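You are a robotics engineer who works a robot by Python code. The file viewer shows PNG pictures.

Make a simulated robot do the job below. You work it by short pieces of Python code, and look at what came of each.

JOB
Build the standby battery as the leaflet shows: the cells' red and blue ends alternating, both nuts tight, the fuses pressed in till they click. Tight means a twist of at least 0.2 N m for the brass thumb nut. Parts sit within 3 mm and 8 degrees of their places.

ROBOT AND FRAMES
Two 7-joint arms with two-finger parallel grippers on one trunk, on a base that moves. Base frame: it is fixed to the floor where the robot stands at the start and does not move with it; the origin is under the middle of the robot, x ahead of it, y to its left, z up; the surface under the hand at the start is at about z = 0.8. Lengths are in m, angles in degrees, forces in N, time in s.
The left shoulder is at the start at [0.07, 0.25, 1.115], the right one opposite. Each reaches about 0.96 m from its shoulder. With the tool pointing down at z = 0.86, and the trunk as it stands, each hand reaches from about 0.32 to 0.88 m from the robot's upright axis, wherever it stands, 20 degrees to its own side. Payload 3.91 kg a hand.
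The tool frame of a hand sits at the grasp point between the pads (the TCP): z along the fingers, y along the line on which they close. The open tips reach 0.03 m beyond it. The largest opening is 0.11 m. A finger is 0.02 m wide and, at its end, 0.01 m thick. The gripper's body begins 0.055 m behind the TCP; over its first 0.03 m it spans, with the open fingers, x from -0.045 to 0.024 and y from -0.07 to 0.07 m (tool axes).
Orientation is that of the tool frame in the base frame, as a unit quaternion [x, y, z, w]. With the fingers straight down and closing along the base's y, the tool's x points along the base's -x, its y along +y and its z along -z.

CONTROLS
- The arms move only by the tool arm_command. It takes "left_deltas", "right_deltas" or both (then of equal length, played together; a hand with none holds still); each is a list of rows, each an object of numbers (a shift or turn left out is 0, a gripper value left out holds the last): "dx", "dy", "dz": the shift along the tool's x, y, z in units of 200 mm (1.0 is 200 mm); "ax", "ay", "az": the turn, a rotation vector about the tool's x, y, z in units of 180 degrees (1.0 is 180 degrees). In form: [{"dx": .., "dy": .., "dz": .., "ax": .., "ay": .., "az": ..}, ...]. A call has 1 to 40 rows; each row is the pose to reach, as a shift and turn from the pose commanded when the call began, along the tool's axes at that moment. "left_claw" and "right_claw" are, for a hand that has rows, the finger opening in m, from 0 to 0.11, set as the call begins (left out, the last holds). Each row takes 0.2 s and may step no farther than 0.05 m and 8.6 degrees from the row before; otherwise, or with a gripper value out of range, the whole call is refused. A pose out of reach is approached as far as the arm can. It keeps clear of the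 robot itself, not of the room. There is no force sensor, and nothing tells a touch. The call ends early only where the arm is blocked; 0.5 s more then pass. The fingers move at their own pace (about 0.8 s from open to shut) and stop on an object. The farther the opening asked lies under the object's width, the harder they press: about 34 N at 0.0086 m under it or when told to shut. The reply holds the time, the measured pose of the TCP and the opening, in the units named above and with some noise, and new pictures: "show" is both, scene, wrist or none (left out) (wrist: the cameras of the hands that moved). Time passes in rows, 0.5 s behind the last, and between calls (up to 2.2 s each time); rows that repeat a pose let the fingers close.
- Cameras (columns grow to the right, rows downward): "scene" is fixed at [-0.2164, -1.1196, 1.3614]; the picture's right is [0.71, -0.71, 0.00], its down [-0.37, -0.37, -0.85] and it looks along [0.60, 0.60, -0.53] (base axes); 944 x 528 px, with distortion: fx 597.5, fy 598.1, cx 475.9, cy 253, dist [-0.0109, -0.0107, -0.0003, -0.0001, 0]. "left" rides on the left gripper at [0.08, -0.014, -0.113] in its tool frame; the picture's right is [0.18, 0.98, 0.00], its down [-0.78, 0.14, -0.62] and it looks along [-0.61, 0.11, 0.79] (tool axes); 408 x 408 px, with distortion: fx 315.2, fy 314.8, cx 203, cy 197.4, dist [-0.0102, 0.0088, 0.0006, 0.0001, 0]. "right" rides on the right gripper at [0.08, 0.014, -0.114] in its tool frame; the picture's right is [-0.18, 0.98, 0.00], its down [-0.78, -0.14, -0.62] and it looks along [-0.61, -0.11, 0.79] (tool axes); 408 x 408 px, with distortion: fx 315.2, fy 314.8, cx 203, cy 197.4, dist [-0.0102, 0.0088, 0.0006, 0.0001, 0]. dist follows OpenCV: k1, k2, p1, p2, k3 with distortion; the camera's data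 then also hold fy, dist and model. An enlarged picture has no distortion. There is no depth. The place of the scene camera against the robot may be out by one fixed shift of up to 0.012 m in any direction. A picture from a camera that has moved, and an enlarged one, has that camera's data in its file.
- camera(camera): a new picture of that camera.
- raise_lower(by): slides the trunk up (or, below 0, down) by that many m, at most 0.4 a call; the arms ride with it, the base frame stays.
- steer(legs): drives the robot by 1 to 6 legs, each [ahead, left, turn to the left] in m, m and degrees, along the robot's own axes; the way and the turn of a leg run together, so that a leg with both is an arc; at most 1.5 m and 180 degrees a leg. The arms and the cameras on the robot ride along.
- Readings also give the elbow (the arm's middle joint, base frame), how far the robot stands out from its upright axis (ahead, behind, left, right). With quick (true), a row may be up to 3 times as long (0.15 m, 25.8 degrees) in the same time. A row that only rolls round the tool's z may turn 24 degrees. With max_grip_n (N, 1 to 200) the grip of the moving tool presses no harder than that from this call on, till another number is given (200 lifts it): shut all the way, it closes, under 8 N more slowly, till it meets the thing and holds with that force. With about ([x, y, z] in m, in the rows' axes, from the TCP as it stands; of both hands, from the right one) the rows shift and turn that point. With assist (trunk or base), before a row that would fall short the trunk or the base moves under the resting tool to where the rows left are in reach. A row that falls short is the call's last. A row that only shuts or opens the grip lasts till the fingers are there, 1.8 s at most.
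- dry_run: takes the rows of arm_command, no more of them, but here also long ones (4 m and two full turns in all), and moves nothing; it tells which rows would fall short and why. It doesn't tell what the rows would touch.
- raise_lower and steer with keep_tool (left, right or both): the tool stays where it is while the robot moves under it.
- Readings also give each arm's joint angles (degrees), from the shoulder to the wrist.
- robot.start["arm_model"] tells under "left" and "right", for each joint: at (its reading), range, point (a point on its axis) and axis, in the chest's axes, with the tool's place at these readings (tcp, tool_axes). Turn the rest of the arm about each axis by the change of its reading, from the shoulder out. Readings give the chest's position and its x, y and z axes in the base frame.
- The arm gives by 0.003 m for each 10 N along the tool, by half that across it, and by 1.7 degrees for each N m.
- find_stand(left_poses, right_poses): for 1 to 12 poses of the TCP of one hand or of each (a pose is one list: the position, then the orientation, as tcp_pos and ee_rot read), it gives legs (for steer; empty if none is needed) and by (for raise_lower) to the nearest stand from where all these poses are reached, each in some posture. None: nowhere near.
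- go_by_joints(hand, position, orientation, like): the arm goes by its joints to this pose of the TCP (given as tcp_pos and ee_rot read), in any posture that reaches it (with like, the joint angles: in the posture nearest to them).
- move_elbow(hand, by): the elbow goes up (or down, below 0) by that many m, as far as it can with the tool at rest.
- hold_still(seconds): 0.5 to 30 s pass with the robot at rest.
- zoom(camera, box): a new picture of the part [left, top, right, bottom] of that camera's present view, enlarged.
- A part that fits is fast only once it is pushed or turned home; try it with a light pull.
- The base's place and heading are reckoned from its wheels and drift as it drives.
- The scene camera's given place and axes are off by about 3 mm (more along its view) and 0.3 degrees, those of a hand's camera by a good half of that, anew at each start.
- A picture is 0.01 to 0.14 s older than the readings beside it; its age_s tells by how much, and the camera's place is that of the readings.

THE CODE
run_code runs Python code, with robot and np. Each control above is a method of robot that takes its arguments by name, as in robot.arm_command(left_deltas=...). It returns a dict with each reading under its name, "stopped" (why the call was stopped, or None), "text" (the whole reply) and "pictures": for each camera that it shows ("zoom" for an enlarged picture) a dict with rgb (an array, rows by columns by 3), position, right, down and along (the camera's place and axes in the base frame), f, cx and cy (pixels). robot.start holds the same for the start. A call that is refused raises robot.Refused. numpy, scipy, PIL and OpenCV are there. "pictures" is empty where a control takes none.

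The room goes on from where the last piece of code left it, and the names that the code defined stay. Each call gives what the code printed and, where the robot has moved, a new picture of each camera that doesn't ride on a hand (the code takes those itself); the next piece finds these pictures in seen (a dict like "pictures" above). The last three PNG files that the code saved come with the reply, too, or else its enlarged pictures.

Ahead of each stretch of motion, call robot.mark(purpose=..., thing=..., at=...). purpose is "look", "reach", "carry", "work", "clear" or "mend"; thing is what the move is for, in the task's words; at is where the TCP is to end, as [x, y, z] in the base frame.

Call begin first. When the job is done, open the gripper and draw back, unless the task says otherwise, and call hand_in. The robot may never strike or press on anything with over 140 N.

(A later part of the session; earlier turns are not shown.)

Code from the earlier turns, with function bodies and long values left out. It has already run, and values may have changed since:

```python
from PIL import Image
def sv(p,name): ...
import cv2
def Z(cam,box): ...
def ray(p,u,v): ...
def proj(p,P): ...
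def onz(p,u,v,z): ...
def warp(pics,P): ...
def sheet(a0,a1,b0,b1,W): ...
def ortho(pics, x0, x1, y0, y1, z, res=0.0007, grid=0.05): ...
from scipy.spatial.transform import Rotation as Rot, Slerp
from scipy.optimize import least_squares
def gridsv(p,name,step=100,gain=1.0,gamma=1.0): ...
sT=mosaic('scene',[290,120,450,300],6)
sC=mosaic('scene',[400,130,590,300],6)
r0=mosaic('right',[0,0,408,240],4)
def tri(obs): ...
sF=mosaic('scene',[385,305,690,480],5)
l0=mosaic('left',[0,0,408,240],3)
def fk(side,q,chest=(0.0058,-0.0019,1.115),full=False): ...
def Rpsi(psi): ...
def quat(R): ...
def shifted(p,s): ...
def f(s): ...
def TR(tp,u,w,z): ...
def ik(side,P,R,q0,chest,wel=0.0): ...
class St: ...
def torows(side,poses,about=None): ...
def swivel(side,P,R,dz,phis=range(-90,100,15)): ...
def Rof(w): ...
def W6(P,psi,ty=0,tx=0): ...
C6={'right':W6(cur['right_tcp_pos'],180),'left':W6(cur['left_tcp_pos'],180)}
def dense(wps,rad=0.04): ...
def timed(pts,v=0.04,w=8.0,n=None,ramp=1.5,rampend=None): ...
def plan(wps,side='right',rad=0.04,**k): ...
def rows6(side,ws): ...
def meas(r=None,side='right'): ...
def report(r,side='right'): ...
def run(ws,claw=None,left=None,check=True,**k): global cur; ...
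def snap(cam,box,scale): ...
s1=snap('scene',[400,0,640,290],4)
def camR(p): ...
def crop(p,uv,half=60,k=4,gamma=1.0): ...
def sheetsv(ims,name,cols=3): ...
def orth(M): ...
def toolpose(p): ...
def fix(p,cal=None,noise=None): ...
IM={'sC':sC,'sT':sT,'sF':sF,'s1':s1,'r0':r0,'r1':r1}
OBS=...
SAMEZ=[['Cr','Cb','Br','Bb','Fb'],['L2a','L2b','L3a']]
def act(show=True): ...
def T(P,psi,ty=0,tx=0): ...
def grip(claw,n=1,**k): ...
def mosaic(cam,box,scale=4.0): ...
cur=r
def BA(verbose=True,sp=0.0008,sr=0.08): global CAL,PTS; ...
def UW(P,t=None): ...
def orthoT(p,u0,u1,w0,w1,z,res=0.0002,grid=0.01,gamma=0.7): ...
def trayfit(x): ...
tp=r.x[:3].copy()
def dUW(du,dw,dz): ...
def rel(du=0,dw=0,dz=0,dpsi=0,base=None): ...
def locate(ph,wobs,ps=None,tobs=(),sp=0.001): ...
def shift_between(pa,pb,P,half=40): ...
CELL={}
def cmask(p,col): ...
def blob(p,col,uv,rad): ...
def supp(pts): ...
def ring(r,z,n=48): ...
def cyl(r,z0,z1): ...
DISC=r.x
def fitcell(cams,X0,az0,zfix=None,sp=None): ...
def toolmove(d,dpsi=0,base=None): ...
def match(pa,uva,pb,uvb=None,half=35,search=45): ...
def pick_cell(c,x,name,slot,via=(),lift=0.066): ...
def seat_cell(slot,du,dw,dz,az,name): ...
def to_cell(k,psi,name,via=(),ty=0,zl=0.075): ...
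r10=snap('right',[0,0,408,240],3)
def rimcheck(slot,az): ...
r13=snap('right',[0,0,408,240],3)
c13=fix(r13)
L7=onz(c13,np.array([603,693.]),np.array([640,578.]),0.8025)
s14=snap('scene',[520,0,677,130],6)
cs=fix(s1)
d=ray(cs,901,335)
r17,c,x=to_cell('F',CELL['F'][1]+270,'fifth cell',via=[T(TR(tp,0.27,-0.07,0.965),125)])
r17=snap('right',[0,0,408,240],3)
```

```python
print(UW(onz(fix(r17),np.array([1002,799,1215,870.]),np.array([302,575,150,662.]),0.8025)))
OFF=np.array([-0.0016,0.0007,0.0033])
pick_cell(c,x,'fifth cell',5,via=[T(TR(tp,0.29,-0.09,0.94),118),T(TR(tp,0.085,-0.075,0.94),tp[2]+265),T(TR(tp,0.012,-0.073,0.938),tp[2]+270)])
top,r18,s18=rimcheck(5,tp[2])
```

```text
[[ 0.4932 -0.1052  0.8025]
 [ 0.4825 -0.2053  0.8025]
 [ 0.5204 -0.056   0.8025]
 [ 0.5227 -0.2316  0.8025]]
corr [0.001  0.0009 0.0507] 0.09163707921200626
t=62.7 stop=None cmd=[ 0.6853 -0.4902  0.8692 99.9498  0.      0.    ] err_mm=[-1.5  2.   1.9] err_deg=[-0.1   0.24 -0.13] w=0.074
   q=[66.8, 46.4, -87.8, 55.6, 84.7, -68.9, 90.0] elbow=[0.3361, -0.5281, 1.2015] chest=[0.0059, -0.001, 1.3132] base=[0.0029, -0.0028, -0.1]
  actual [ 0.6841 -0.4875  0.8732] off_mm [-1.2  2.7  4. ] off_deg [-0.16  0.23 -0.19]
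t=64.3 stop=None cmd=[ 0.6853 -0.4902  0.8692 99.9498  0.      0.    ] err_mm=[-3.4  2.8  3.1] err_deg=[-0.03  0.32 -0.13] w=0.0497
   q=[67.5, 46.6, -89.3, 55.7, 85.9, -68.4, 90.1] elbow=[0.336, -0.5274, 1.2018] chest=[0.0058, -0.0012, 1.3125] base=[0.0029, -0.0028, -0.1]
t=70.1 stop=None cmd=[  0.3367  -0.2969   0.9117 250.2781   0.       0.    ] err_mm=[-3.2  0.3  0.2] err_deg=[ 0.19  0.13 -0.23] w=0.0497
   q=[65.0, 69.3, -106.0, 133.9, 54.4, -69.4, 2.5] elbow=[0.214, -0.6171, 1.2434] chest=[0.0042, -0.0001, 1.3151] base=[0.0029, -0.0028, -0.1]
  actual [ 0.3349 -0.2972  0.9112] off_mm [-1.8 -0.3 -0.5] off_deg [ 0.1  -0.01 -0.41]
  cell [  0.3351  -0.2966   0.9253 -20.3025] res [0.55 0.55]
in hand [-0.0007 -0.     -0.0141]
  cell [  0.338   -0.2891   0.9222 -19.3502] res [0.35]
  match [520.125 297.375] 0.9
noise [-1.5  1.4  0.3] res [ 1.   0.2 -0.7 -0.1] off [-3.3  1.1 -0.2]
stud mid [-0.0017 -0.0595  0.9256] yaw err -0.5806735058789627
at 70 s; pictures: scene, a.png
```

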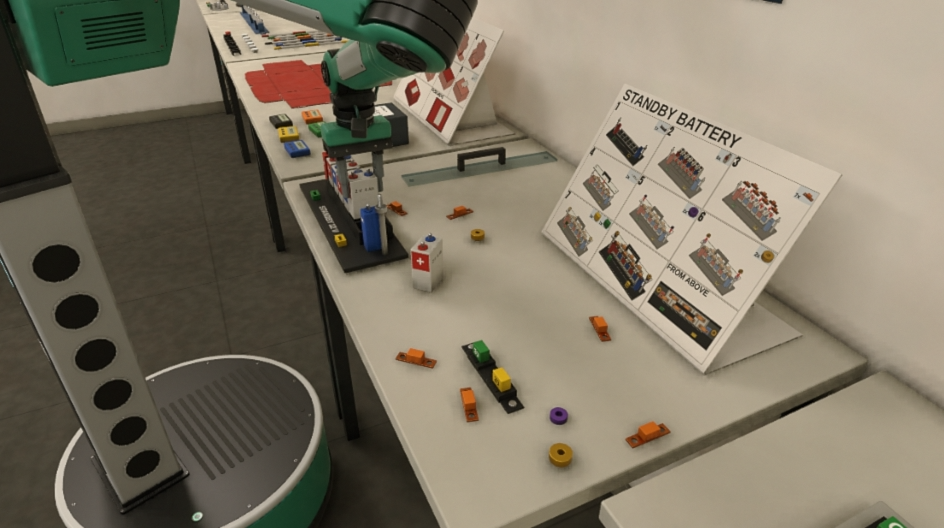

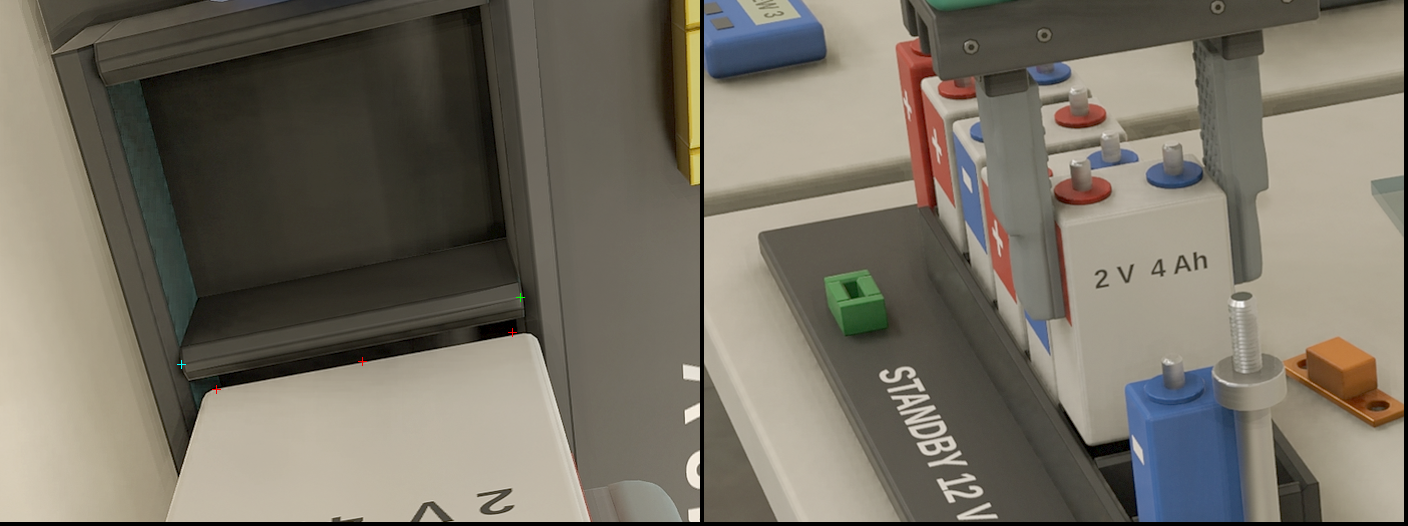

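```python
s19=seat_cell(5,0.0015,-0.0005,-0.0315,tp[2],'fifth cell')
OFF=np.array([-0.002,0.002,0.003])
r20,c,x=to_cell('A',CELL['A'][1]+90,'sixth cell',via=[T(TR(tp,0.035,-0.225,0.985),CELL['A'][1]+110)],zl=0.1)
r20=snap('right',[0,0,408,240],3);gridsv(r20,'a.png')
```

```text
t=71.5 stop=None cmd=[  0.3379  -0.2979   0.8802 250.2781   0.       0.    ] err_mm=[-2.7  1.6  3.7] err_deg=[ 0.13 -0.19 -0.23] w=0.0497
   q=[62.1, 67.7, -106.8, 130.6, 51.4, -66.7, 2.7] elbow=[0.2165, -0.6136, 1.2306] chest=[0.0037, -0.0002, 1.3154] base=[0.0029, -0.0028, -0.1]
  actual [ 0.3353 -0.2955  0.884 ] off_mm [-2.6  2.4  3.8] off_deg [ 0.12 -0.04 -0.23]
  cell [  0.3349  -0.2977   0.8975 -13.1886] res [0.39]
blue stud if seated [ 0.0142 -0.0598  0.8975]
t=72.3 stop=None cmd=[  0.3379  -0.2979   0.8822 250.2781   0.       0.    ] err_mm=[-2.2  1.7  1.8] err_deg=[ 0.16 -0.03 -0.23] w=0.0737
   q=[62.3, 67.7, -106.7, 130.8, 51.6, -66.9, 2.7] elbow=[0.2165, -0.6136, 1.2306] chest=[0.004, -0.0007, 1.3153] base=[0.0029, -0.0028, -0.1]
t=77.1 stop=None cmd=[  0.3081  -0.504    0.932  113.8262   0.       0.    ] err_mm=[-2.5  0.2  3.6] err_deg=[0.06 0.1  0.  ] w=0.0737
   q=[67.9, 99.2, -105.0, 125.0, 69.9, -58.4, 97.3] elbow=[0.0245, -0.6467, 1.3242] chest=[0.0038, -0.0021, 1.3153] base=[0.0029, -0.0028, -0.1]
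  actual [ 0.306  -0.5039  0.936 ] off_mm [-2.   0.2  4. ] off_deg [ 0.05 -0.01 -0.13]
  cell [ 0.3054 -0.5035  0.8864 23.9408] res [0.2  0.23]
[ 0.0006 -0.0005  0.0496]
at 77 s; pictures: scene, b.png, a.png
```

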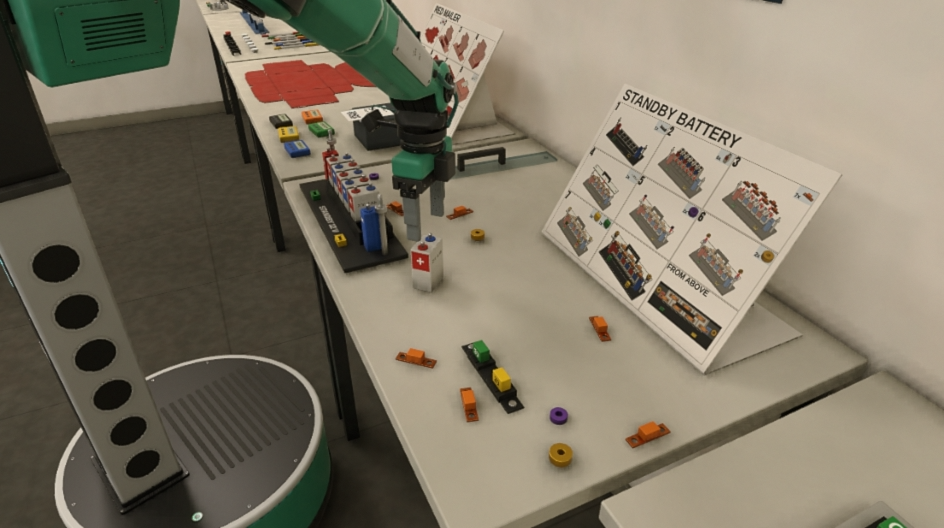

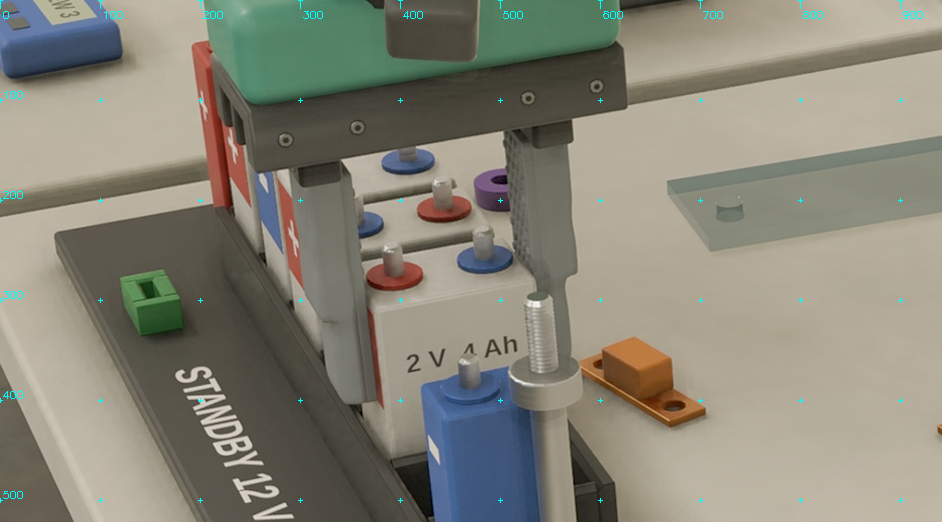

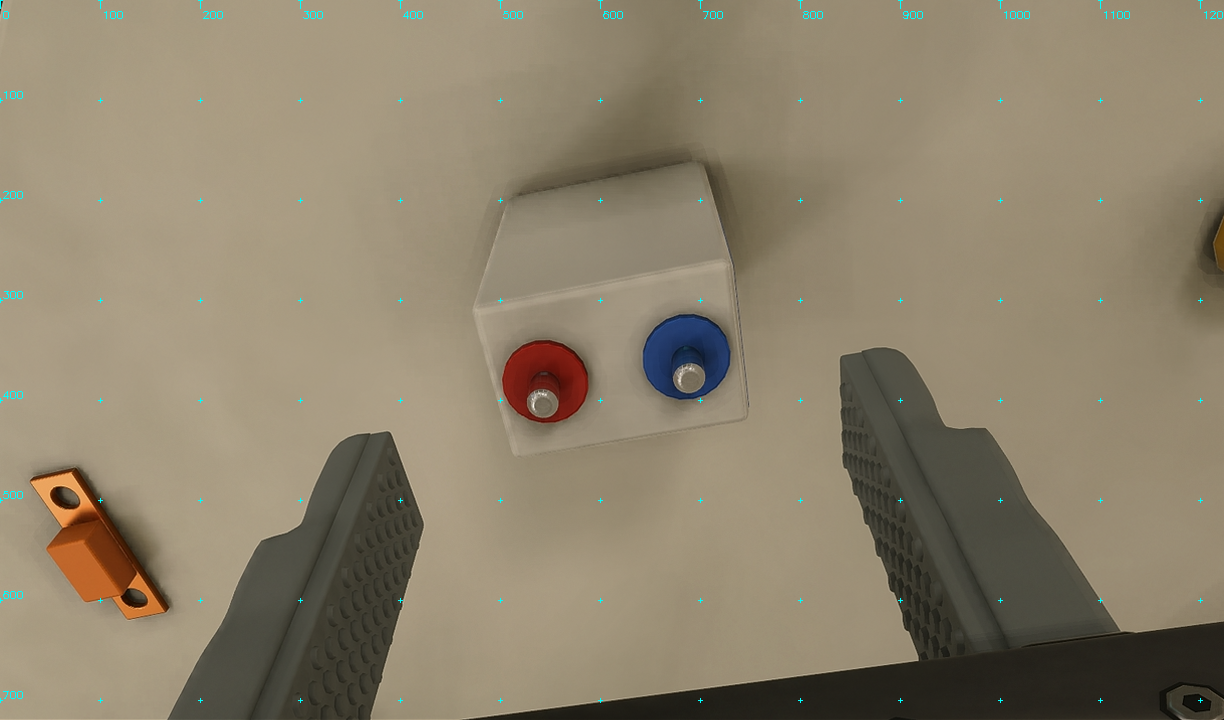

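```python
OFF=np.array([-0.0022,0.0012,0.003])
d=c['R'].T@(x[:3]-c['P'])
run(plan([toolmove([d[0],d[1],0.02],0.2),toolmove([d[0],d[1],d[2]+0.0131],0.2)],v=0.022,rad=0.01));act()
grip(0.0);assert 0.048<cur['right_width']<0.052
robot.mark(purpose='carry',thing='sixth cell',at=list(TR(tp,0,-0.1,0.884)))
ps=tp[2]+270.3
run(plan([rel(0.005,0,0.05),T(TR(tp,0.075,-0.2,0.975),170),T(TR(tp,0.06,-0.115,0.988),225),T(TR(tp,0,-0.101,0.988),ps),T(TR(tp,0,-0.101,0.917),ps)],rad=[0.03,0.04,0.03,0.012],rampend=3,v=0.03))
act();r21=snap('right',[110,0,340,230],4);s21=snap('scene',[290,150,447,237],6)
sheetsv([((r21['rgb']/255.)**0.6*255).astype(np.uint8),((s21['rgb'][:,:700]/255.)**0.6*255).astype(np.uint8)],'a.png',2)
```

```text
t=78.4 stop=None cmd=[  0.3074  -0.5037   0.8693 114.0262   0.       0.    ] err_mm=[-1.3  0.2  2.8] err_deg=[ 0.12  0.19 -0.2 ] w=0.0737
   q=[62.8, 92.7, -109.3, 119.2, 64.1, -50.0, 102.0] elbow=[0.0694, -0.6479, 1.3096] chest=[0.0042, -0.0023, 1.3153] base=[0.0029, -0.0028, -0.1]
  actual [ 0.3066 -0.5022  0.8715] off_mm [-0.8  1.5  2.2] off_deg [ 0.17  0.19 -0.3 ]
t=79.5 stop=None cmd=[  0.3074  -0.5037   0.8693 114.0262   0.       0.    ] err_mm=[-1.  -0.1  2.8] err_deg=[ 0.   0.  -0.2] w=0.0499
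   q=[62.7, 92.7, -109.2, 119.2, 64.0, -49.9, 102.1] elbow=[0.0694, -0.6479, 1.3096] chest=[0.0041, -0.0022, 1.3153] base=[0.0029, -0.0028, -0.1]
t=84.4 stop=None cmd=[  0.3235  -0.336    0.914  250.5781   0.       0.    ] err_mm=[-2.2  0.6  1.4] err_deg=[ 0.09  0.07 -0.12] w=0.0499
   q=[65.4, 76.8, -106.8, 134.7, 55.0, -66.6, -4.3] elbow=[0.1679, -0.6342, 1.2691] chest=[0.006, -0.0007, 1.3148] base=[0.0029, -0.0028, -0.1]
  actual [ 0.3214 -0.3347  0.9166] off_mm [-2.1  1.3  2.6] off_deg [ 0.05  0.08 -0.2 ]
at 84 s; pictures: scene, a.png
```

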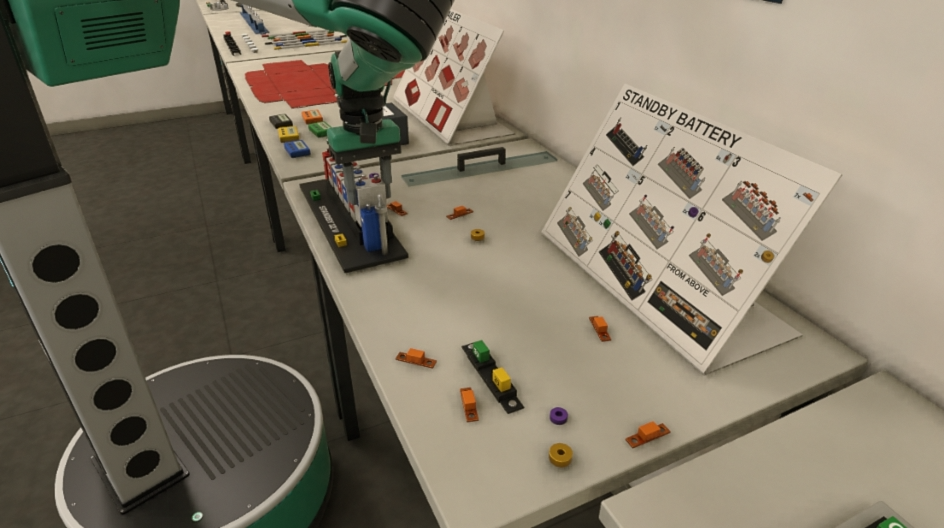

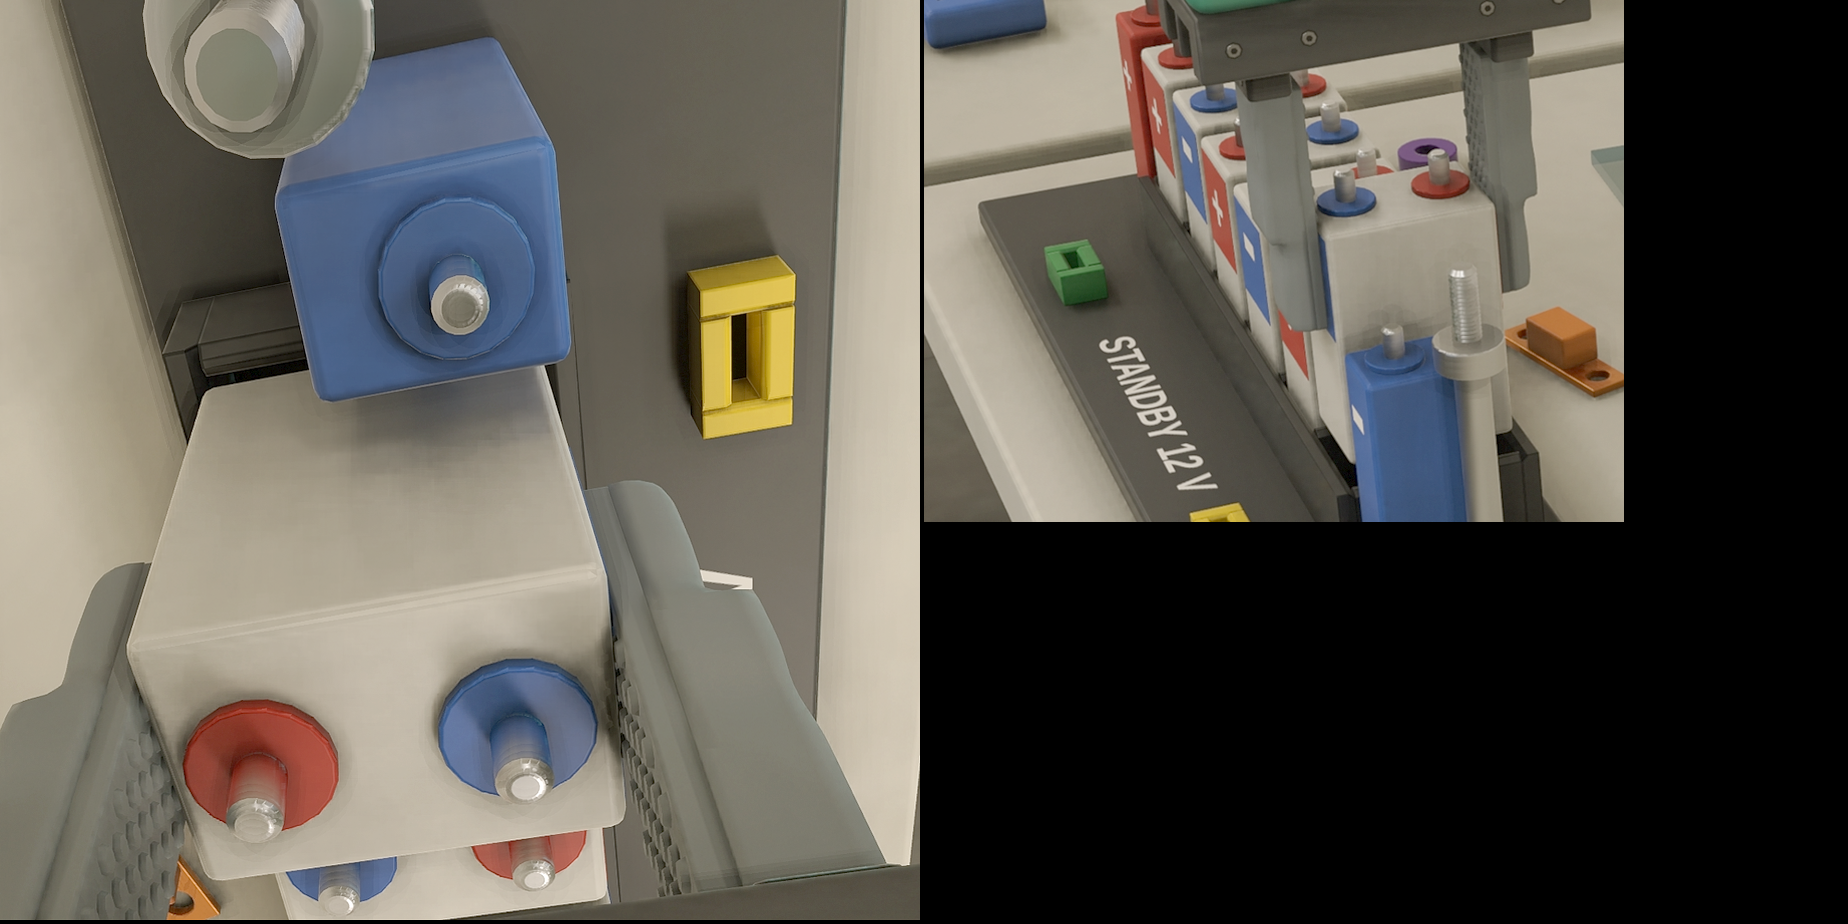

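```python
sheetsv([crop(sT,(538,460),30,6),crop(sT,(468,515),30,6),crop(sT,(303,710),45,4),crop(s21,(420,180),30,6),crop(s21,(515,162),30,6),crop(r21,(748,360),90,2)],'a.png',3)
IM.update(r21=r21,s21=s21)
OBS.update({'postR':{'r21':(238,76),'sT':(537.5,447.5)},'bs':{'r21':(461.5,307),'sT':(468,506.5)},'ys':{'r21':(748,363),'sT':(300.5,703)},'h6b':{'r21':(525,787),'s21':(420,172)},'h6r':{'r21':(256,826),'s21':(514.5,152)}})
SAMEZ+=[['h6b','h6r'],['postL','postR'],['gs','ys']]
BA(False)
for n in ('postL','postR','gs','ys','bs','h6b','h6r'): print(n,UW(PTS[n]))
c=fix(r21);print('cell5',UW(onz(c,np.array([535,340.]),np.array([879,904.]),PTS['bs'][2])))
print('endwall',UW(onz(c,200,357,0.838)))
```

```text
hand dt [-1.5973 -0.7898  0.55  ] [0.4514 0.3512 0.871 ] dr [0.15   0.153  0.3035] [0.0955 0.1174 0.092 ]
scene dt [-0.043  -7.9867 -2.7176] [2.6558 2.0252 2.0026] dr [-0.064  -0.1476 -0.173 ] finger [0.0096 0.0009 0.0299] cost 14.679068835011236
r0 [-0.69  0.25 -0.72] [-0.021  0.051  0.038] off 
r1 [ 0.56 -0.1   0.36] [-0.018 -0.036 -0.041] off [-0.4  2.2  2.8]
r2 [ 0. -0.  0.] [ 0. -0. -0.] off [-1.3  2.   3.4]
r4 [-0.03  0.41  0.42] [0.018 0.011 0.004] off [-1.9 -0.2  2.8]
r21 [ 0.13 -0.47 -0.07] [ 0.001 -0.002 -0.004] off [-1.9  0.8  2.5]
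postL [0.0001 0.1686 0.9256]
postR [-0.     -0.1665  0.9255]
gs [-0.0602  0.0994  0.824 ]
ys [-0.06   -0.0984  0.8239]
bs [-0.0141 -0.1386  0.8976]
h6b [-0.0136 -0.1005  0.9294]
h6r [ 0.0143 -0.1005  0.9295]
cell5 [[-0.0135 -0.0589  0.8976]
 [ 0.0144 -0.0591  0.8976]]
endwall [ 0.0253 -0.1199  0.838 ]
at 84 s; pictures: a.png
```

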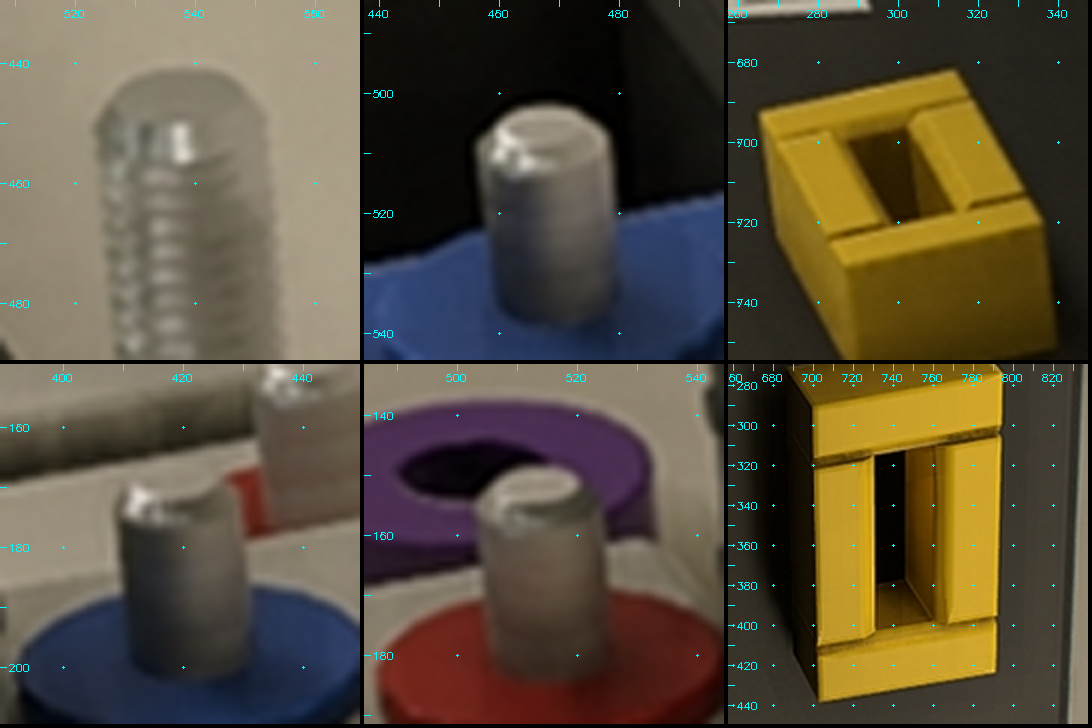

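```python
def seat_cell(slot,du,dw,dz,az,name):
    w=0.14-0.04*slot
    run(plan([rel(du,dw,-0.003),rel(du,dw,dz)],v=0.009,rad=0.003));act()
    s=snap('scene',[290,120+slot*5,447,207+slot*5],6)
    x=fitcell([(fix(s),['red'])],TR(tp,0,w,0.8975),az,zfix=0.8975)
    d=np.array([np.cos(np.radians(x[3])),np.sin(np.radians(x[3])),0])*0.014;b=UW(x[:3]-d);print('red stud if seated',b)
    gridsv(s,'b.png',gamma=0.6)
    assert abs(b[1]-w)<0.004, 'not seated?'
    robot.mark(purpose='clear',thing=name,at=list(TR(tp,0,w,0.96)))
    run([rel(0,0,0.002)],claw=0.066,check=False)
    return s
s22=seat_cell(6,-0.0003,0.0015,-0.0335,tp[2]+180,'sixth cell')
def orthoL(p,X,az,z,hl=0.04,hw=0.025,res=0.00015,gamma=0.8):
    a=np.array([np.cos(np.radians(az)),np.sin(np.radians(az)),0]);b=np.array([-a[1],a[0],0])
    A,B=np.meshgrid(np.arange(-hl,hl,res),np.arange(hw,-hw,-res));P=np.array([X[0],X[1],z])+A[...,None]*a+B[...,None]*b
    im=((warp([fix(p)],P)/255.)**gamma*255).astype(np.uint8).copy()
    for v in np.arange(-0.1,0.1,0.005):
        c_=int(round((v+hl)/res));r_=int(round((hw-v)/res))
        if 0<=c_<im.shape[1]: im[::6,c_]=(0,255,255);cv2.putText(im,f'{v*1000:.0f}',(c_-6,10),0,0.3,(255,255,0),1)
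        if 0<=r_<im.shape[0]: im[r_,::6]=(0,255,255);cv2.putText(im,f'{v*1000:.0f}',(0,r_),0,0.3,(255,255,0),1)
    return im
X=(PTS['L2a']+PTS['L2b'])/2;azL=np.degrees(np.arctan2(*(PTS['L2b']-PTS['L2a'])[1::-1]))
sheetsv([orthoL(p,X,azL,z) for z in(0.8025,0.8145) for p in (r0,sC)],'a.png',2)
```

```text
t=85.8 stop=None cmd=[  0.3237  -0.3345   0.8805 250.5781   0.       0.    ] err_mm=[-1.3  0.6  3.6] err_deg=[-0.09 -0.07 -0.12] w=0.0499
   q=[62.0, 74.1, -107.8, 131.2, 51.4, -63.9, -2.7] elbow=[0.1815, -0.6281, 1.2506] chest=[0.0056, -0.0005, 1.3149] base=[0.0029, -0.0028, -0.1]
  actual [ 0.3217 -0.3319  0.8845] off_mm [-2.   2.7  4. ] off_deg [ 0.01 -0.03 -0.24]
  cell [  0.323   -0.3325   0.8975 161.8878] res [0.61]
red stud if seated [ 0.0148 -0.0978  0.8975]
t=86.5 stop=None cmd=[  0.3237  -0.3345   0.8825 250.5781   0.       0.    ] err_mm=[-1.4  0.4  3.3] err_deg=[-0.09 -0.07 -0.12] w=0.0661
   q=[62.1, 74.1, -107.7, 131.4, 51.6, -64.1, -2.7] elbow=[0.1799, -0.6296, 1.2513] chest=[0.0056, -0.0005, 1.3148] base=[0.0029, -0.0028, -0.1]
at 87 s; pictures: scene, b.png, a.png
```

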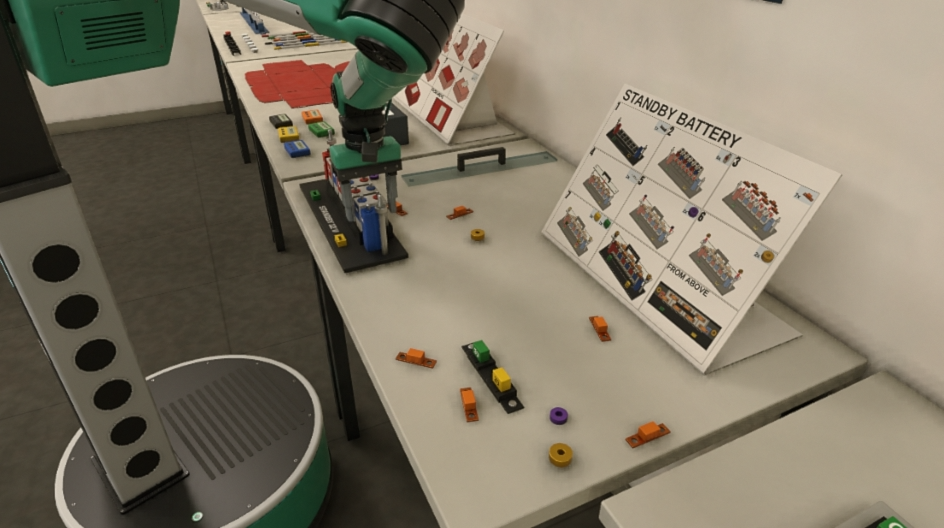

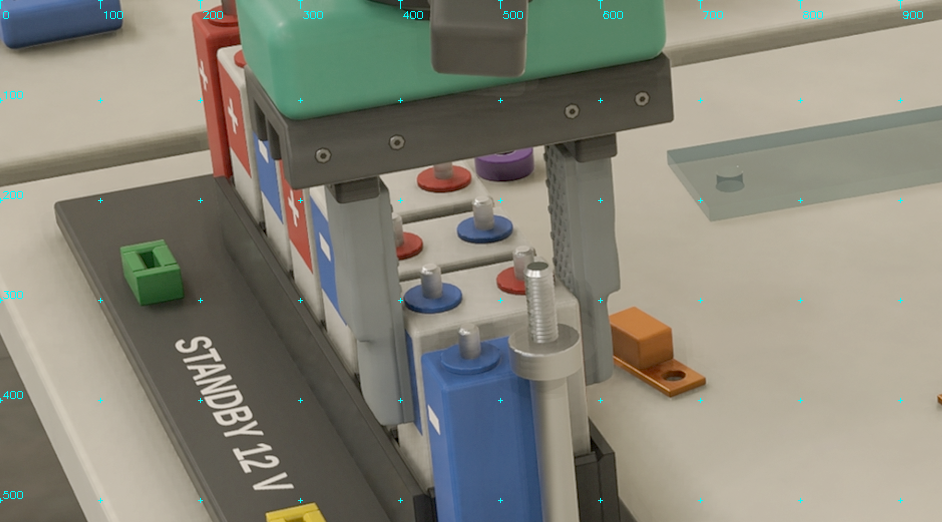

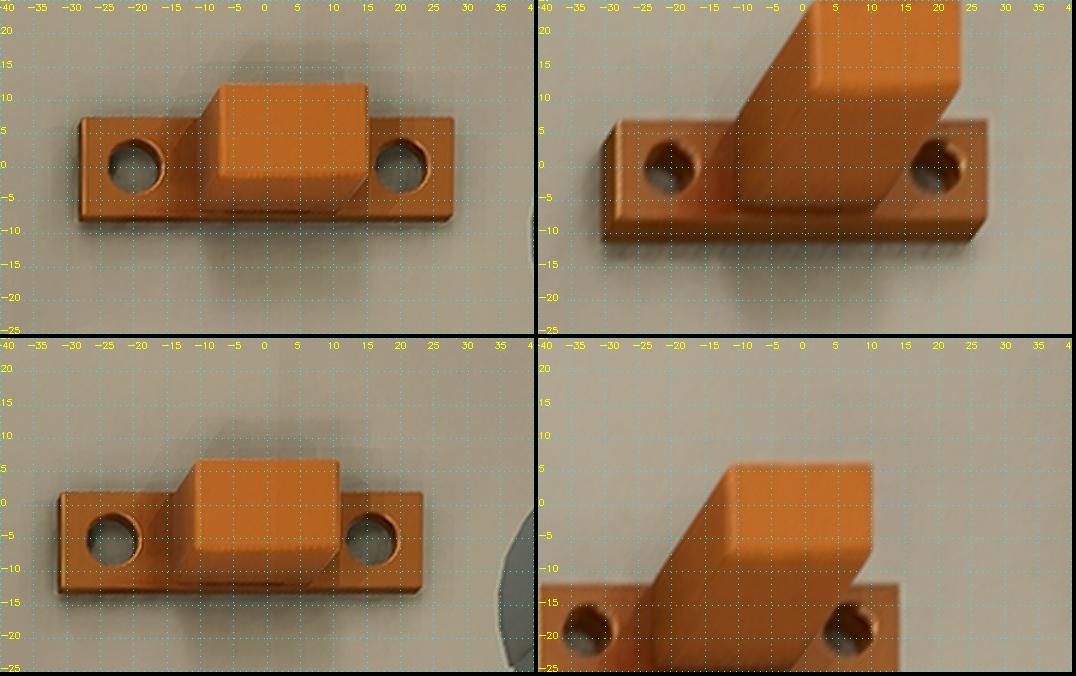

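```python
def boxpts(a,b,z0,z1,r=0.0005):
    out=[]
    for z,ins in((z0,r),(z0+r,0),(z1-r,0),(z1,r)):
        for sx in(-1,1):
            for sy in(-1,1): out+=[[sx*(a-ins),sy*(b-r),z],[sx*(a-r),sy*(b-ins),z]]
    return np.array(out)
LINK=np.vstack([boxpts(.028,.0075,0,.0025,.0004),boxpts(.011,.007,.0025,.0145,.001)])
def poseR(x): return Rot.from_euler('ZYX',[x[3],x[4],x[5]],degrees=True).as_matrix()
def blobs(p,col,uvs,pad=25,minarea=30):
    s=cmask(p,col);h,w=s.shape;x0,y0=np.maximum(uvs.min(0)-pad,0).astype(int);x1,y1=(uvs.max(0)+pad).astype(int)
    k=3;m=(cv2.resize(s[y0:y1,x0:x1],None,fx=k,fy=k,interpolation=cv2.INTER_LINEAR)>0).astype(np.uint8)
    m=cv2.morphologyEx(m,cv2.MORPH_OPEN,np.ones((5,5),np.uint8))
    hull=np.zeros_like(m);cv2.fillConvexPoly(hull,cv2.convexHull(((uvs-[x0,y0])*k).astype(np.int32)),1)
    n,lab,st,ce=cv2.connectedComponentsWithStats(m);keep=[i for i in range(1,n) if st[i,4]>minarea*k*k and (hull[lab==i]).mean()>0.4]
    cs,_=cv2.findContours(np.isin(lab,keep).astype(np.uint8),cv2.RETR_EXTERNAL,cv2.CHAIN_APPROX_NONE)
    return (np.vstack([c[:,0] for c in cs])+0.5)/k-0.5+[x0,y0]
def fitobj(cams,col,M,x0,sig,pad=25,quiet=False):
    x0=np.array(x0,float);sig=np.array(sig,float);x=x0
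    for it in range(2):
        S=[(c,supp(blobs(c,col,proj(c,x[:3]+M@poseR(x).T),pad))) for c in cams]
        def f(x): return np.concatenate([supp(proj(c,x[:3]+M@poseR(x).T))-s for c,s in S])
        for sc in(3,0.8):
            def g(x):
                e=f(x);return np.r_[np.sign(e)*sc*np.sqrt(np.log1p((e/sc)**2)),(x-x0)/sig]
            x=least_squares(g,x,x_scale=[.001]*3+[1]*3).x
    e=f(x).reshape(len(S),-1)
    if not quiet: print('  fit',col,x,'med res',np.round(np.median(np.abs(e),1),2),'>2px',(np.abs(e)>2).sum(1))
    return x
def wire_link():
    L=[np.array([[-.028,-.0075,.0025],[.028,-.0075,.0025],[.028,.0075,.0025],[-.028,.0075,.0025],[-.028,-.0075,.0025]]),np.array([[-.011,-.007,.0145],[.011,-.007,.0145],[.011,.007,.0145],[-.011,.007,.0145],[-.011,-.007,.0145]])]
    return L+[ring(.004,.0025)+[s*.02,0,0] for s in(-1,1)]
def draw(c,items,gamma=0.75,pad=40,k=1,cropit=True):
    im=((c['rgb']/255.)**gamma*255).astype(np.uint8);im=cv2.resize(im,None,fx=k,fy=k,interpolation=cv2.INTER_CUBIC);allp=[]
    for pts,colr in items:
        uv=(proj(c,pts)+0.5)*k-0.5;allp.append(uv)
        for a,b in zip(uv[:-1],uv[1:]):
            n=max(1,int(np.linalg.norm(b-a)/5))
            for t in np.arange(n)/n:
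                q=np.round(a+(b-a)*t).astype(int)
                if 0<=q[0]<im.shape[1] and 0<=q[1]<im.shape[0]: im[q[1],q[0]]=colr
    if cropit:
        a=np.vstack(allp);x0,y0=np.maximum(a.min(0)-pad*k,0).astype(int);x1,y1=(a.max(0)+pad*k).astype(int);im=im[y0:y1,x0:x1]
    return im
def place(x,L,colr=(0,255,255)): return [(x[:3]+l@poseR(x).T,colr) for l in L]
FLAT=[.02,.02,1e-5,30,1e-3,1e-3]
LK={}
for n,p,g in [('L1',sT,(.428,-.262,85)),('L2',sC,(.507,-.368,-10)),('L3',sF,(.405,-.772,55)),('L4',sF,(.168,-.628,-62)),('L5',sF,(.16,-.74,55)),('L6',sF,(.278,-.925,-20)),('L7',r13,(.7697,-.52,41.4))]:
    LK[n]=fitobj([fix(p)],'orange',LINK,[g[0],g[1],0.8,g[2],0,0],FLAT);print(n,UW(LK[n][:3]))
sheetsv([draw(fix(p),place(LK[n],wire_link()),k=2,pad=15) for n,p in [('L1',sT),('L2',sC),('L3',sF),('L4',sF),('L5',sF),('L6',sF),('L7',r13)]],'a.png',3)
```

```text
fit orange [ 0.43   -0.2652  0.8    82.3831  0.     -0.    ] med res [0.54] >2px [5]
L1 [0.0789 0.0013 0.8   ]
  fit orange [ 0.5065 -0.3682  0.8    -8.2968  0.      0.    ] med res [0.42] >2px [0]
L2 [ 0.1856 -0.0699  0.8   ]
  fit orange [ 0.4036 -0.7722  0.8    54.2508  0.      0.    ] med res [0.3] >2px [0]
L3 [ 0.2251 -0.485   0.8   ]
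  fit orange [  0.1678  -0.6325   0.8    -63.9598  -0.      -0.    ] med res [0.56] >2px [0]
L4 [-0.044 -0.433  0.8  ]
  fit orange [ 0.1614 -0.7426  0.8    54.697   0.      0.    ] med res [0.43] >2px [0]
L5 [-0.0129 -0.5388  0.8   ]
  fit orange [  0.2764  -0.9295   0.8    -19.8846   0.      -0.    ] med res [0.52] >2px [0]
L6 [ 0.1585 -0.676   0.8   ]
  fit orange [ 0.7696 -0.5206  0.8    41.8677 -0.      0.    ] med res [0.23] >2px [0]
L7 [ 0.4847 -0.1246  0.8   ]
at 87 s; pictures: a.png
```

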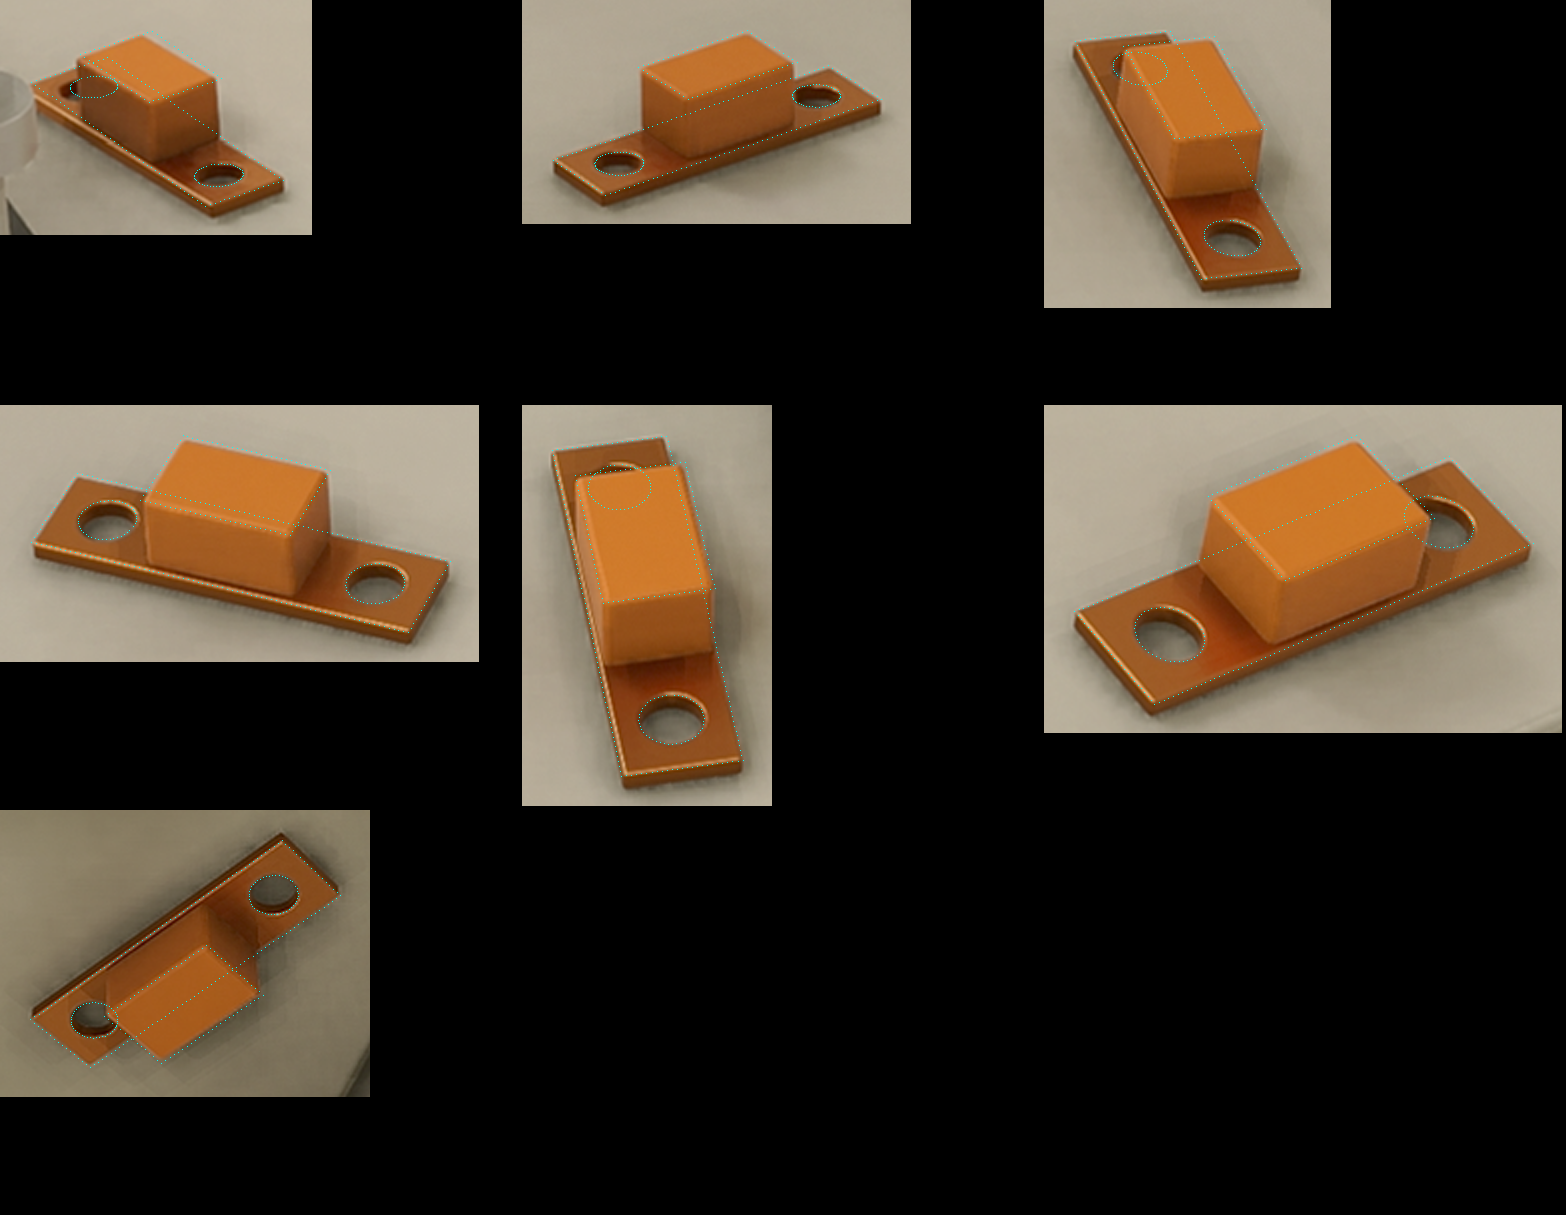

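```python
OFF=np.array([-0.002,0.0012,0.003])
x=LK['L1'];robot.mark(purpose='reach',thing='first link',at=[x[0],x[1],0.838])
run(plan([rel(0,0,0.072),T([x[0],x[1],0.955],x[3]+90),T([x[0],x[1],0.868],x[3]+90)],rad=[0.02,0.03]));act()
r23=snap('right',[90,0,330,200],4);c=fix(r23)
x=fitobj([c],'orange',LINK,x,[.005,.005,.003,5,1e-3,1e-3]);print(c['R'].T@(x[:3]-c['P']),c['P'])
Image.fromarray(draw(c,place(x,wire_link()),cropit=False)).save('a.png')
s23=snap('scene',[290,135,447,222],6);gridsv(s23,'b.png',gamma=0.7)
```

```text
t=89.9 stop=None cmd=[  0.432   -0.2664   0.865  172.3831   0.       0.    ] err_mm=[-2.1 -0.8  2.2] err_deg=[ 0.    0.   -0.06] w=0.0661
   q=[60.8, 57.0, -98.0, 116.8, 59.4, -69.4, 74.4] elbow=[0.2732, -0.5743, 1.2007] chest=[0.0055, -0.0003, 1.3156] base=[0.0029, -0.0028, -0.1]
  actual [ 0.4286 -0.2671  0.8691] off_mm [-3.4 -0.7  4.1] off_deg [ 0.07  0.01 -0.23]
  fit orange [ 0.4276 -0.2658  0.8    86.1409  0.      0.    ] med res [0.16] >2px [0]
[0.0011 0.001  0.0691] [ 0.4286 -0.2671  0.8691]
at 90 s; pictures: scene, a.png, b.png
```

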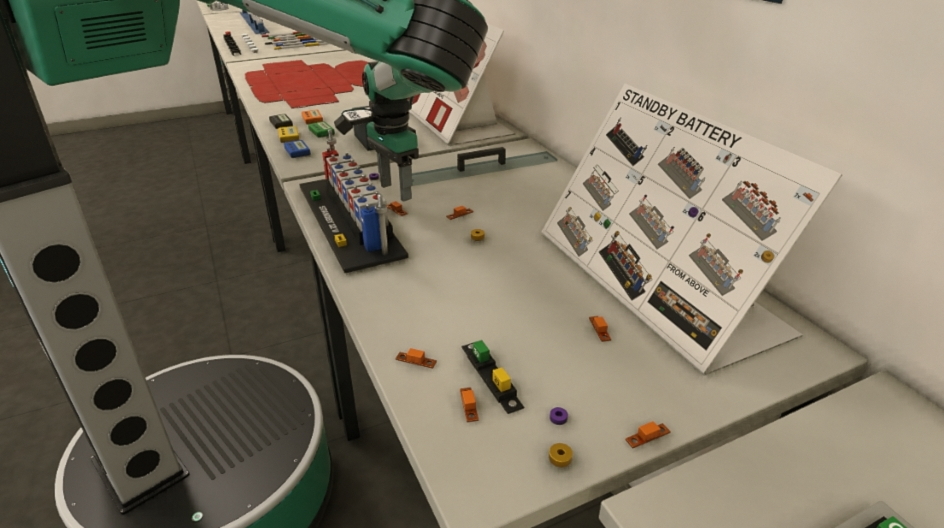

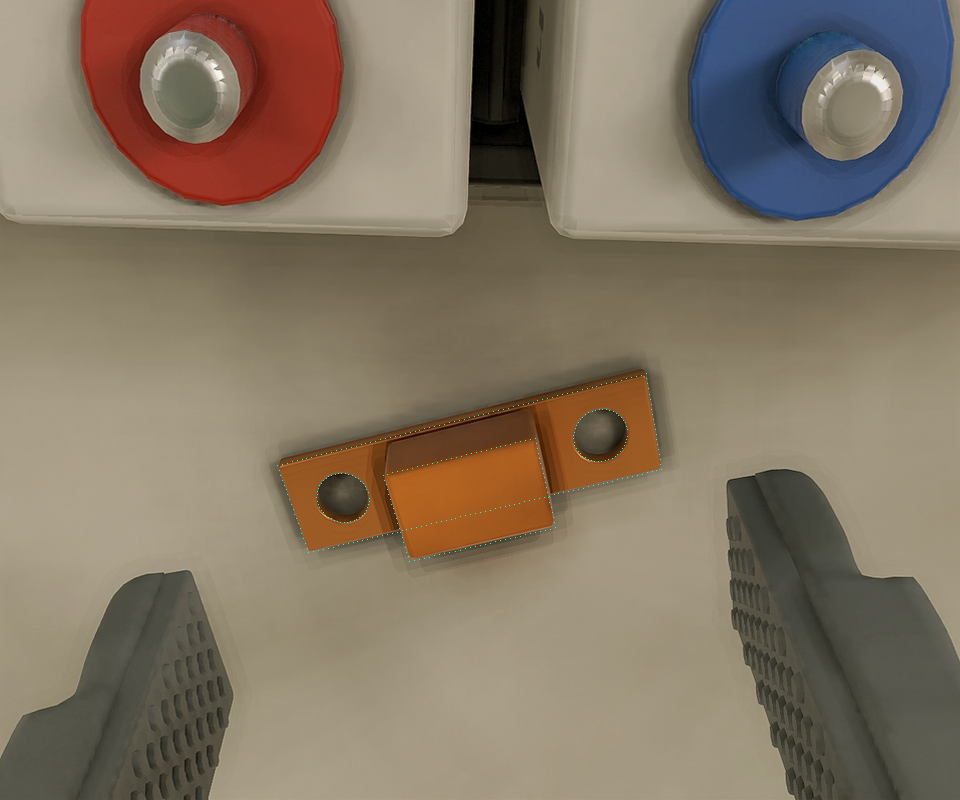

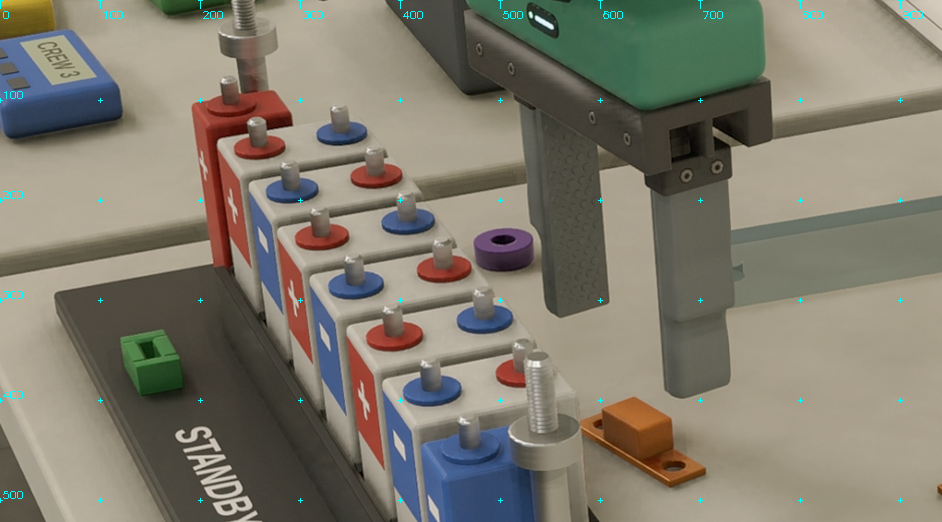

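```python
def fitdisc(c,col,X,zfix=True):
    Xd=X+[0,0,-0.01];s=supp(blob(c,col,proj(c,Xd),0.0125*c['f']/np.linalg.norm(Xd-c['position'])))
    r=least_squares(lambda y:supp(proj(c,np.r_[y,X[2]]+cyl(*DISC)))-s,X[:2],x_scale=.001,loss='cauchy');return np.r_[r.x,X[2]],np.median(np.abs(r.fun))
ZS=0.8976;STUD={}
def scol(slot,row): return 'red' if (slot%2==1)==(row<0) else 'blue'
cs=fix(s23)
for slot in range(1,7):
    for row in(-1,1):
        X,e=fitdisc(cs,scol(slot,row),TR(tp,row*.014,0.141-0.04*slot,ZS));STUD[slot,row]=X;print(slot,row,UW(X),round(e,2))
print('red post',UW(onz(cs,228.5,79,ZS)),'blue post',UW(onz(cs,468,416.5,ZS)))
print('hand view of 3/4 back',UW(onz(c,np.array([853,189.]),np.array([111,93.]),ZS)))
def link_pick(c,x,dpsi,tip,claw,v=0.014):
    d=x[:3]-c['P'];b=C6['right']
    run(plan([b+[d[0],d[1],-0.008,dpsi,0,0],b+[d[0],d[1],d[2]+0.03+tip,dpsi,0,0]],v=v,rad=0.006),claw=claw);act()
    grip(0.0)
def azof(R): return np.degrees(np.arctan2(R[1,0],R[0,0]))
link_pick(c,x,(x[3]+90-azof(c['R'])+90)%180-90,0.0072,0.034)
r24=snap('right',[110,70,310,190],4);c=fix(r24);x=fitobj([c],'orange',LINK,x,[.003,.003,.002,3,1,1]);hl=c['R'].T@(x[:3]-c['P']);print(hl)
Image.fromarray(draw(c,place(x,wire_link()),cropit=False)).save('a.png')
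```

```text
1 -1 [-0.0149  0.0995  0.8976] 0.38
1 1 [0.0131 0.0998 0.8976] 0.36
2 -1 [-0.0142  0.0601  0.8976] 0.48
2 1 [0.0139 0.0597 0.8976] 0.37
3 -1 [-0.0149  0.0198  0.8976] 0.34
3 1 [0.0131 0.02   0.8976] 0.39
4 -1 [-0.0148 -0.0196  0.8976] 0.33
4 1 [ 0.0133 -0.0199  0.8976] 0.36
5 -1 [-0.014  -0.06    0.8976] 0.37
5 1 [ 0.014  -0.0598  0.8976] 0.35
6 -1 [-0.014  -0.0997  0.8976] 0.41
6 1 [ 0.0141 -0.0996  0.8976] 0.6
red post [-0.0142  0.1394  0.8976] blue post [-0.014  -0.1387  0.8976]
hand view of 3/4 back [[ 0.0124  0.02    0.8976]
 [ 0.0125 -0.0198  0.8976]]
t=91.0 stop=None cmd=[  0.431   -0.2651   0.8331 176.3712   0.       0.    ] err_mm=[-1.7  2.2  2.8] err_deg=[ 0.01  0.23 -0.16] w=0.0338
   q=[58.3, 54.8, -99.1, 113.1, 57.2, -66.7, 70.5] elbow=[0.2784, -0.5658, 1.1824] chest=[0.0055, -0.0003, 1.3156] base=[0.0029, -0.0028, -0.1]
  actual [ 0.4307 -0.2642  0.8358] off_mm [-0.3  1.   2.7] off_deg [-0.03  0.22 -0.27]
t=91.6 stop=None cmd=[  0.431   -0.2651   0.8331 176.3712   0.       0.    ] err_mm=[-2.1  2.   3.1] err_deg=[ 0.01  0.23 -0.04] w=0.0211
   q=[58.3, 54.9, -99.1, 113.1, 57.2, -66.7, 70.4] elbow=[0.2766, -0.5653, 1.1846] chest=[0.0055, -0.0003, 1.3156] base=[0.0029, -0.0028, -0.1]
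  fit orange [ 0.4298 -0.2643  0.7999 86.3212 -0.3633  0.7138] med res [0.27] >2px [5]
[0.0003 0.     0.0361]
at 92 s; pictures: scene, a.png
```

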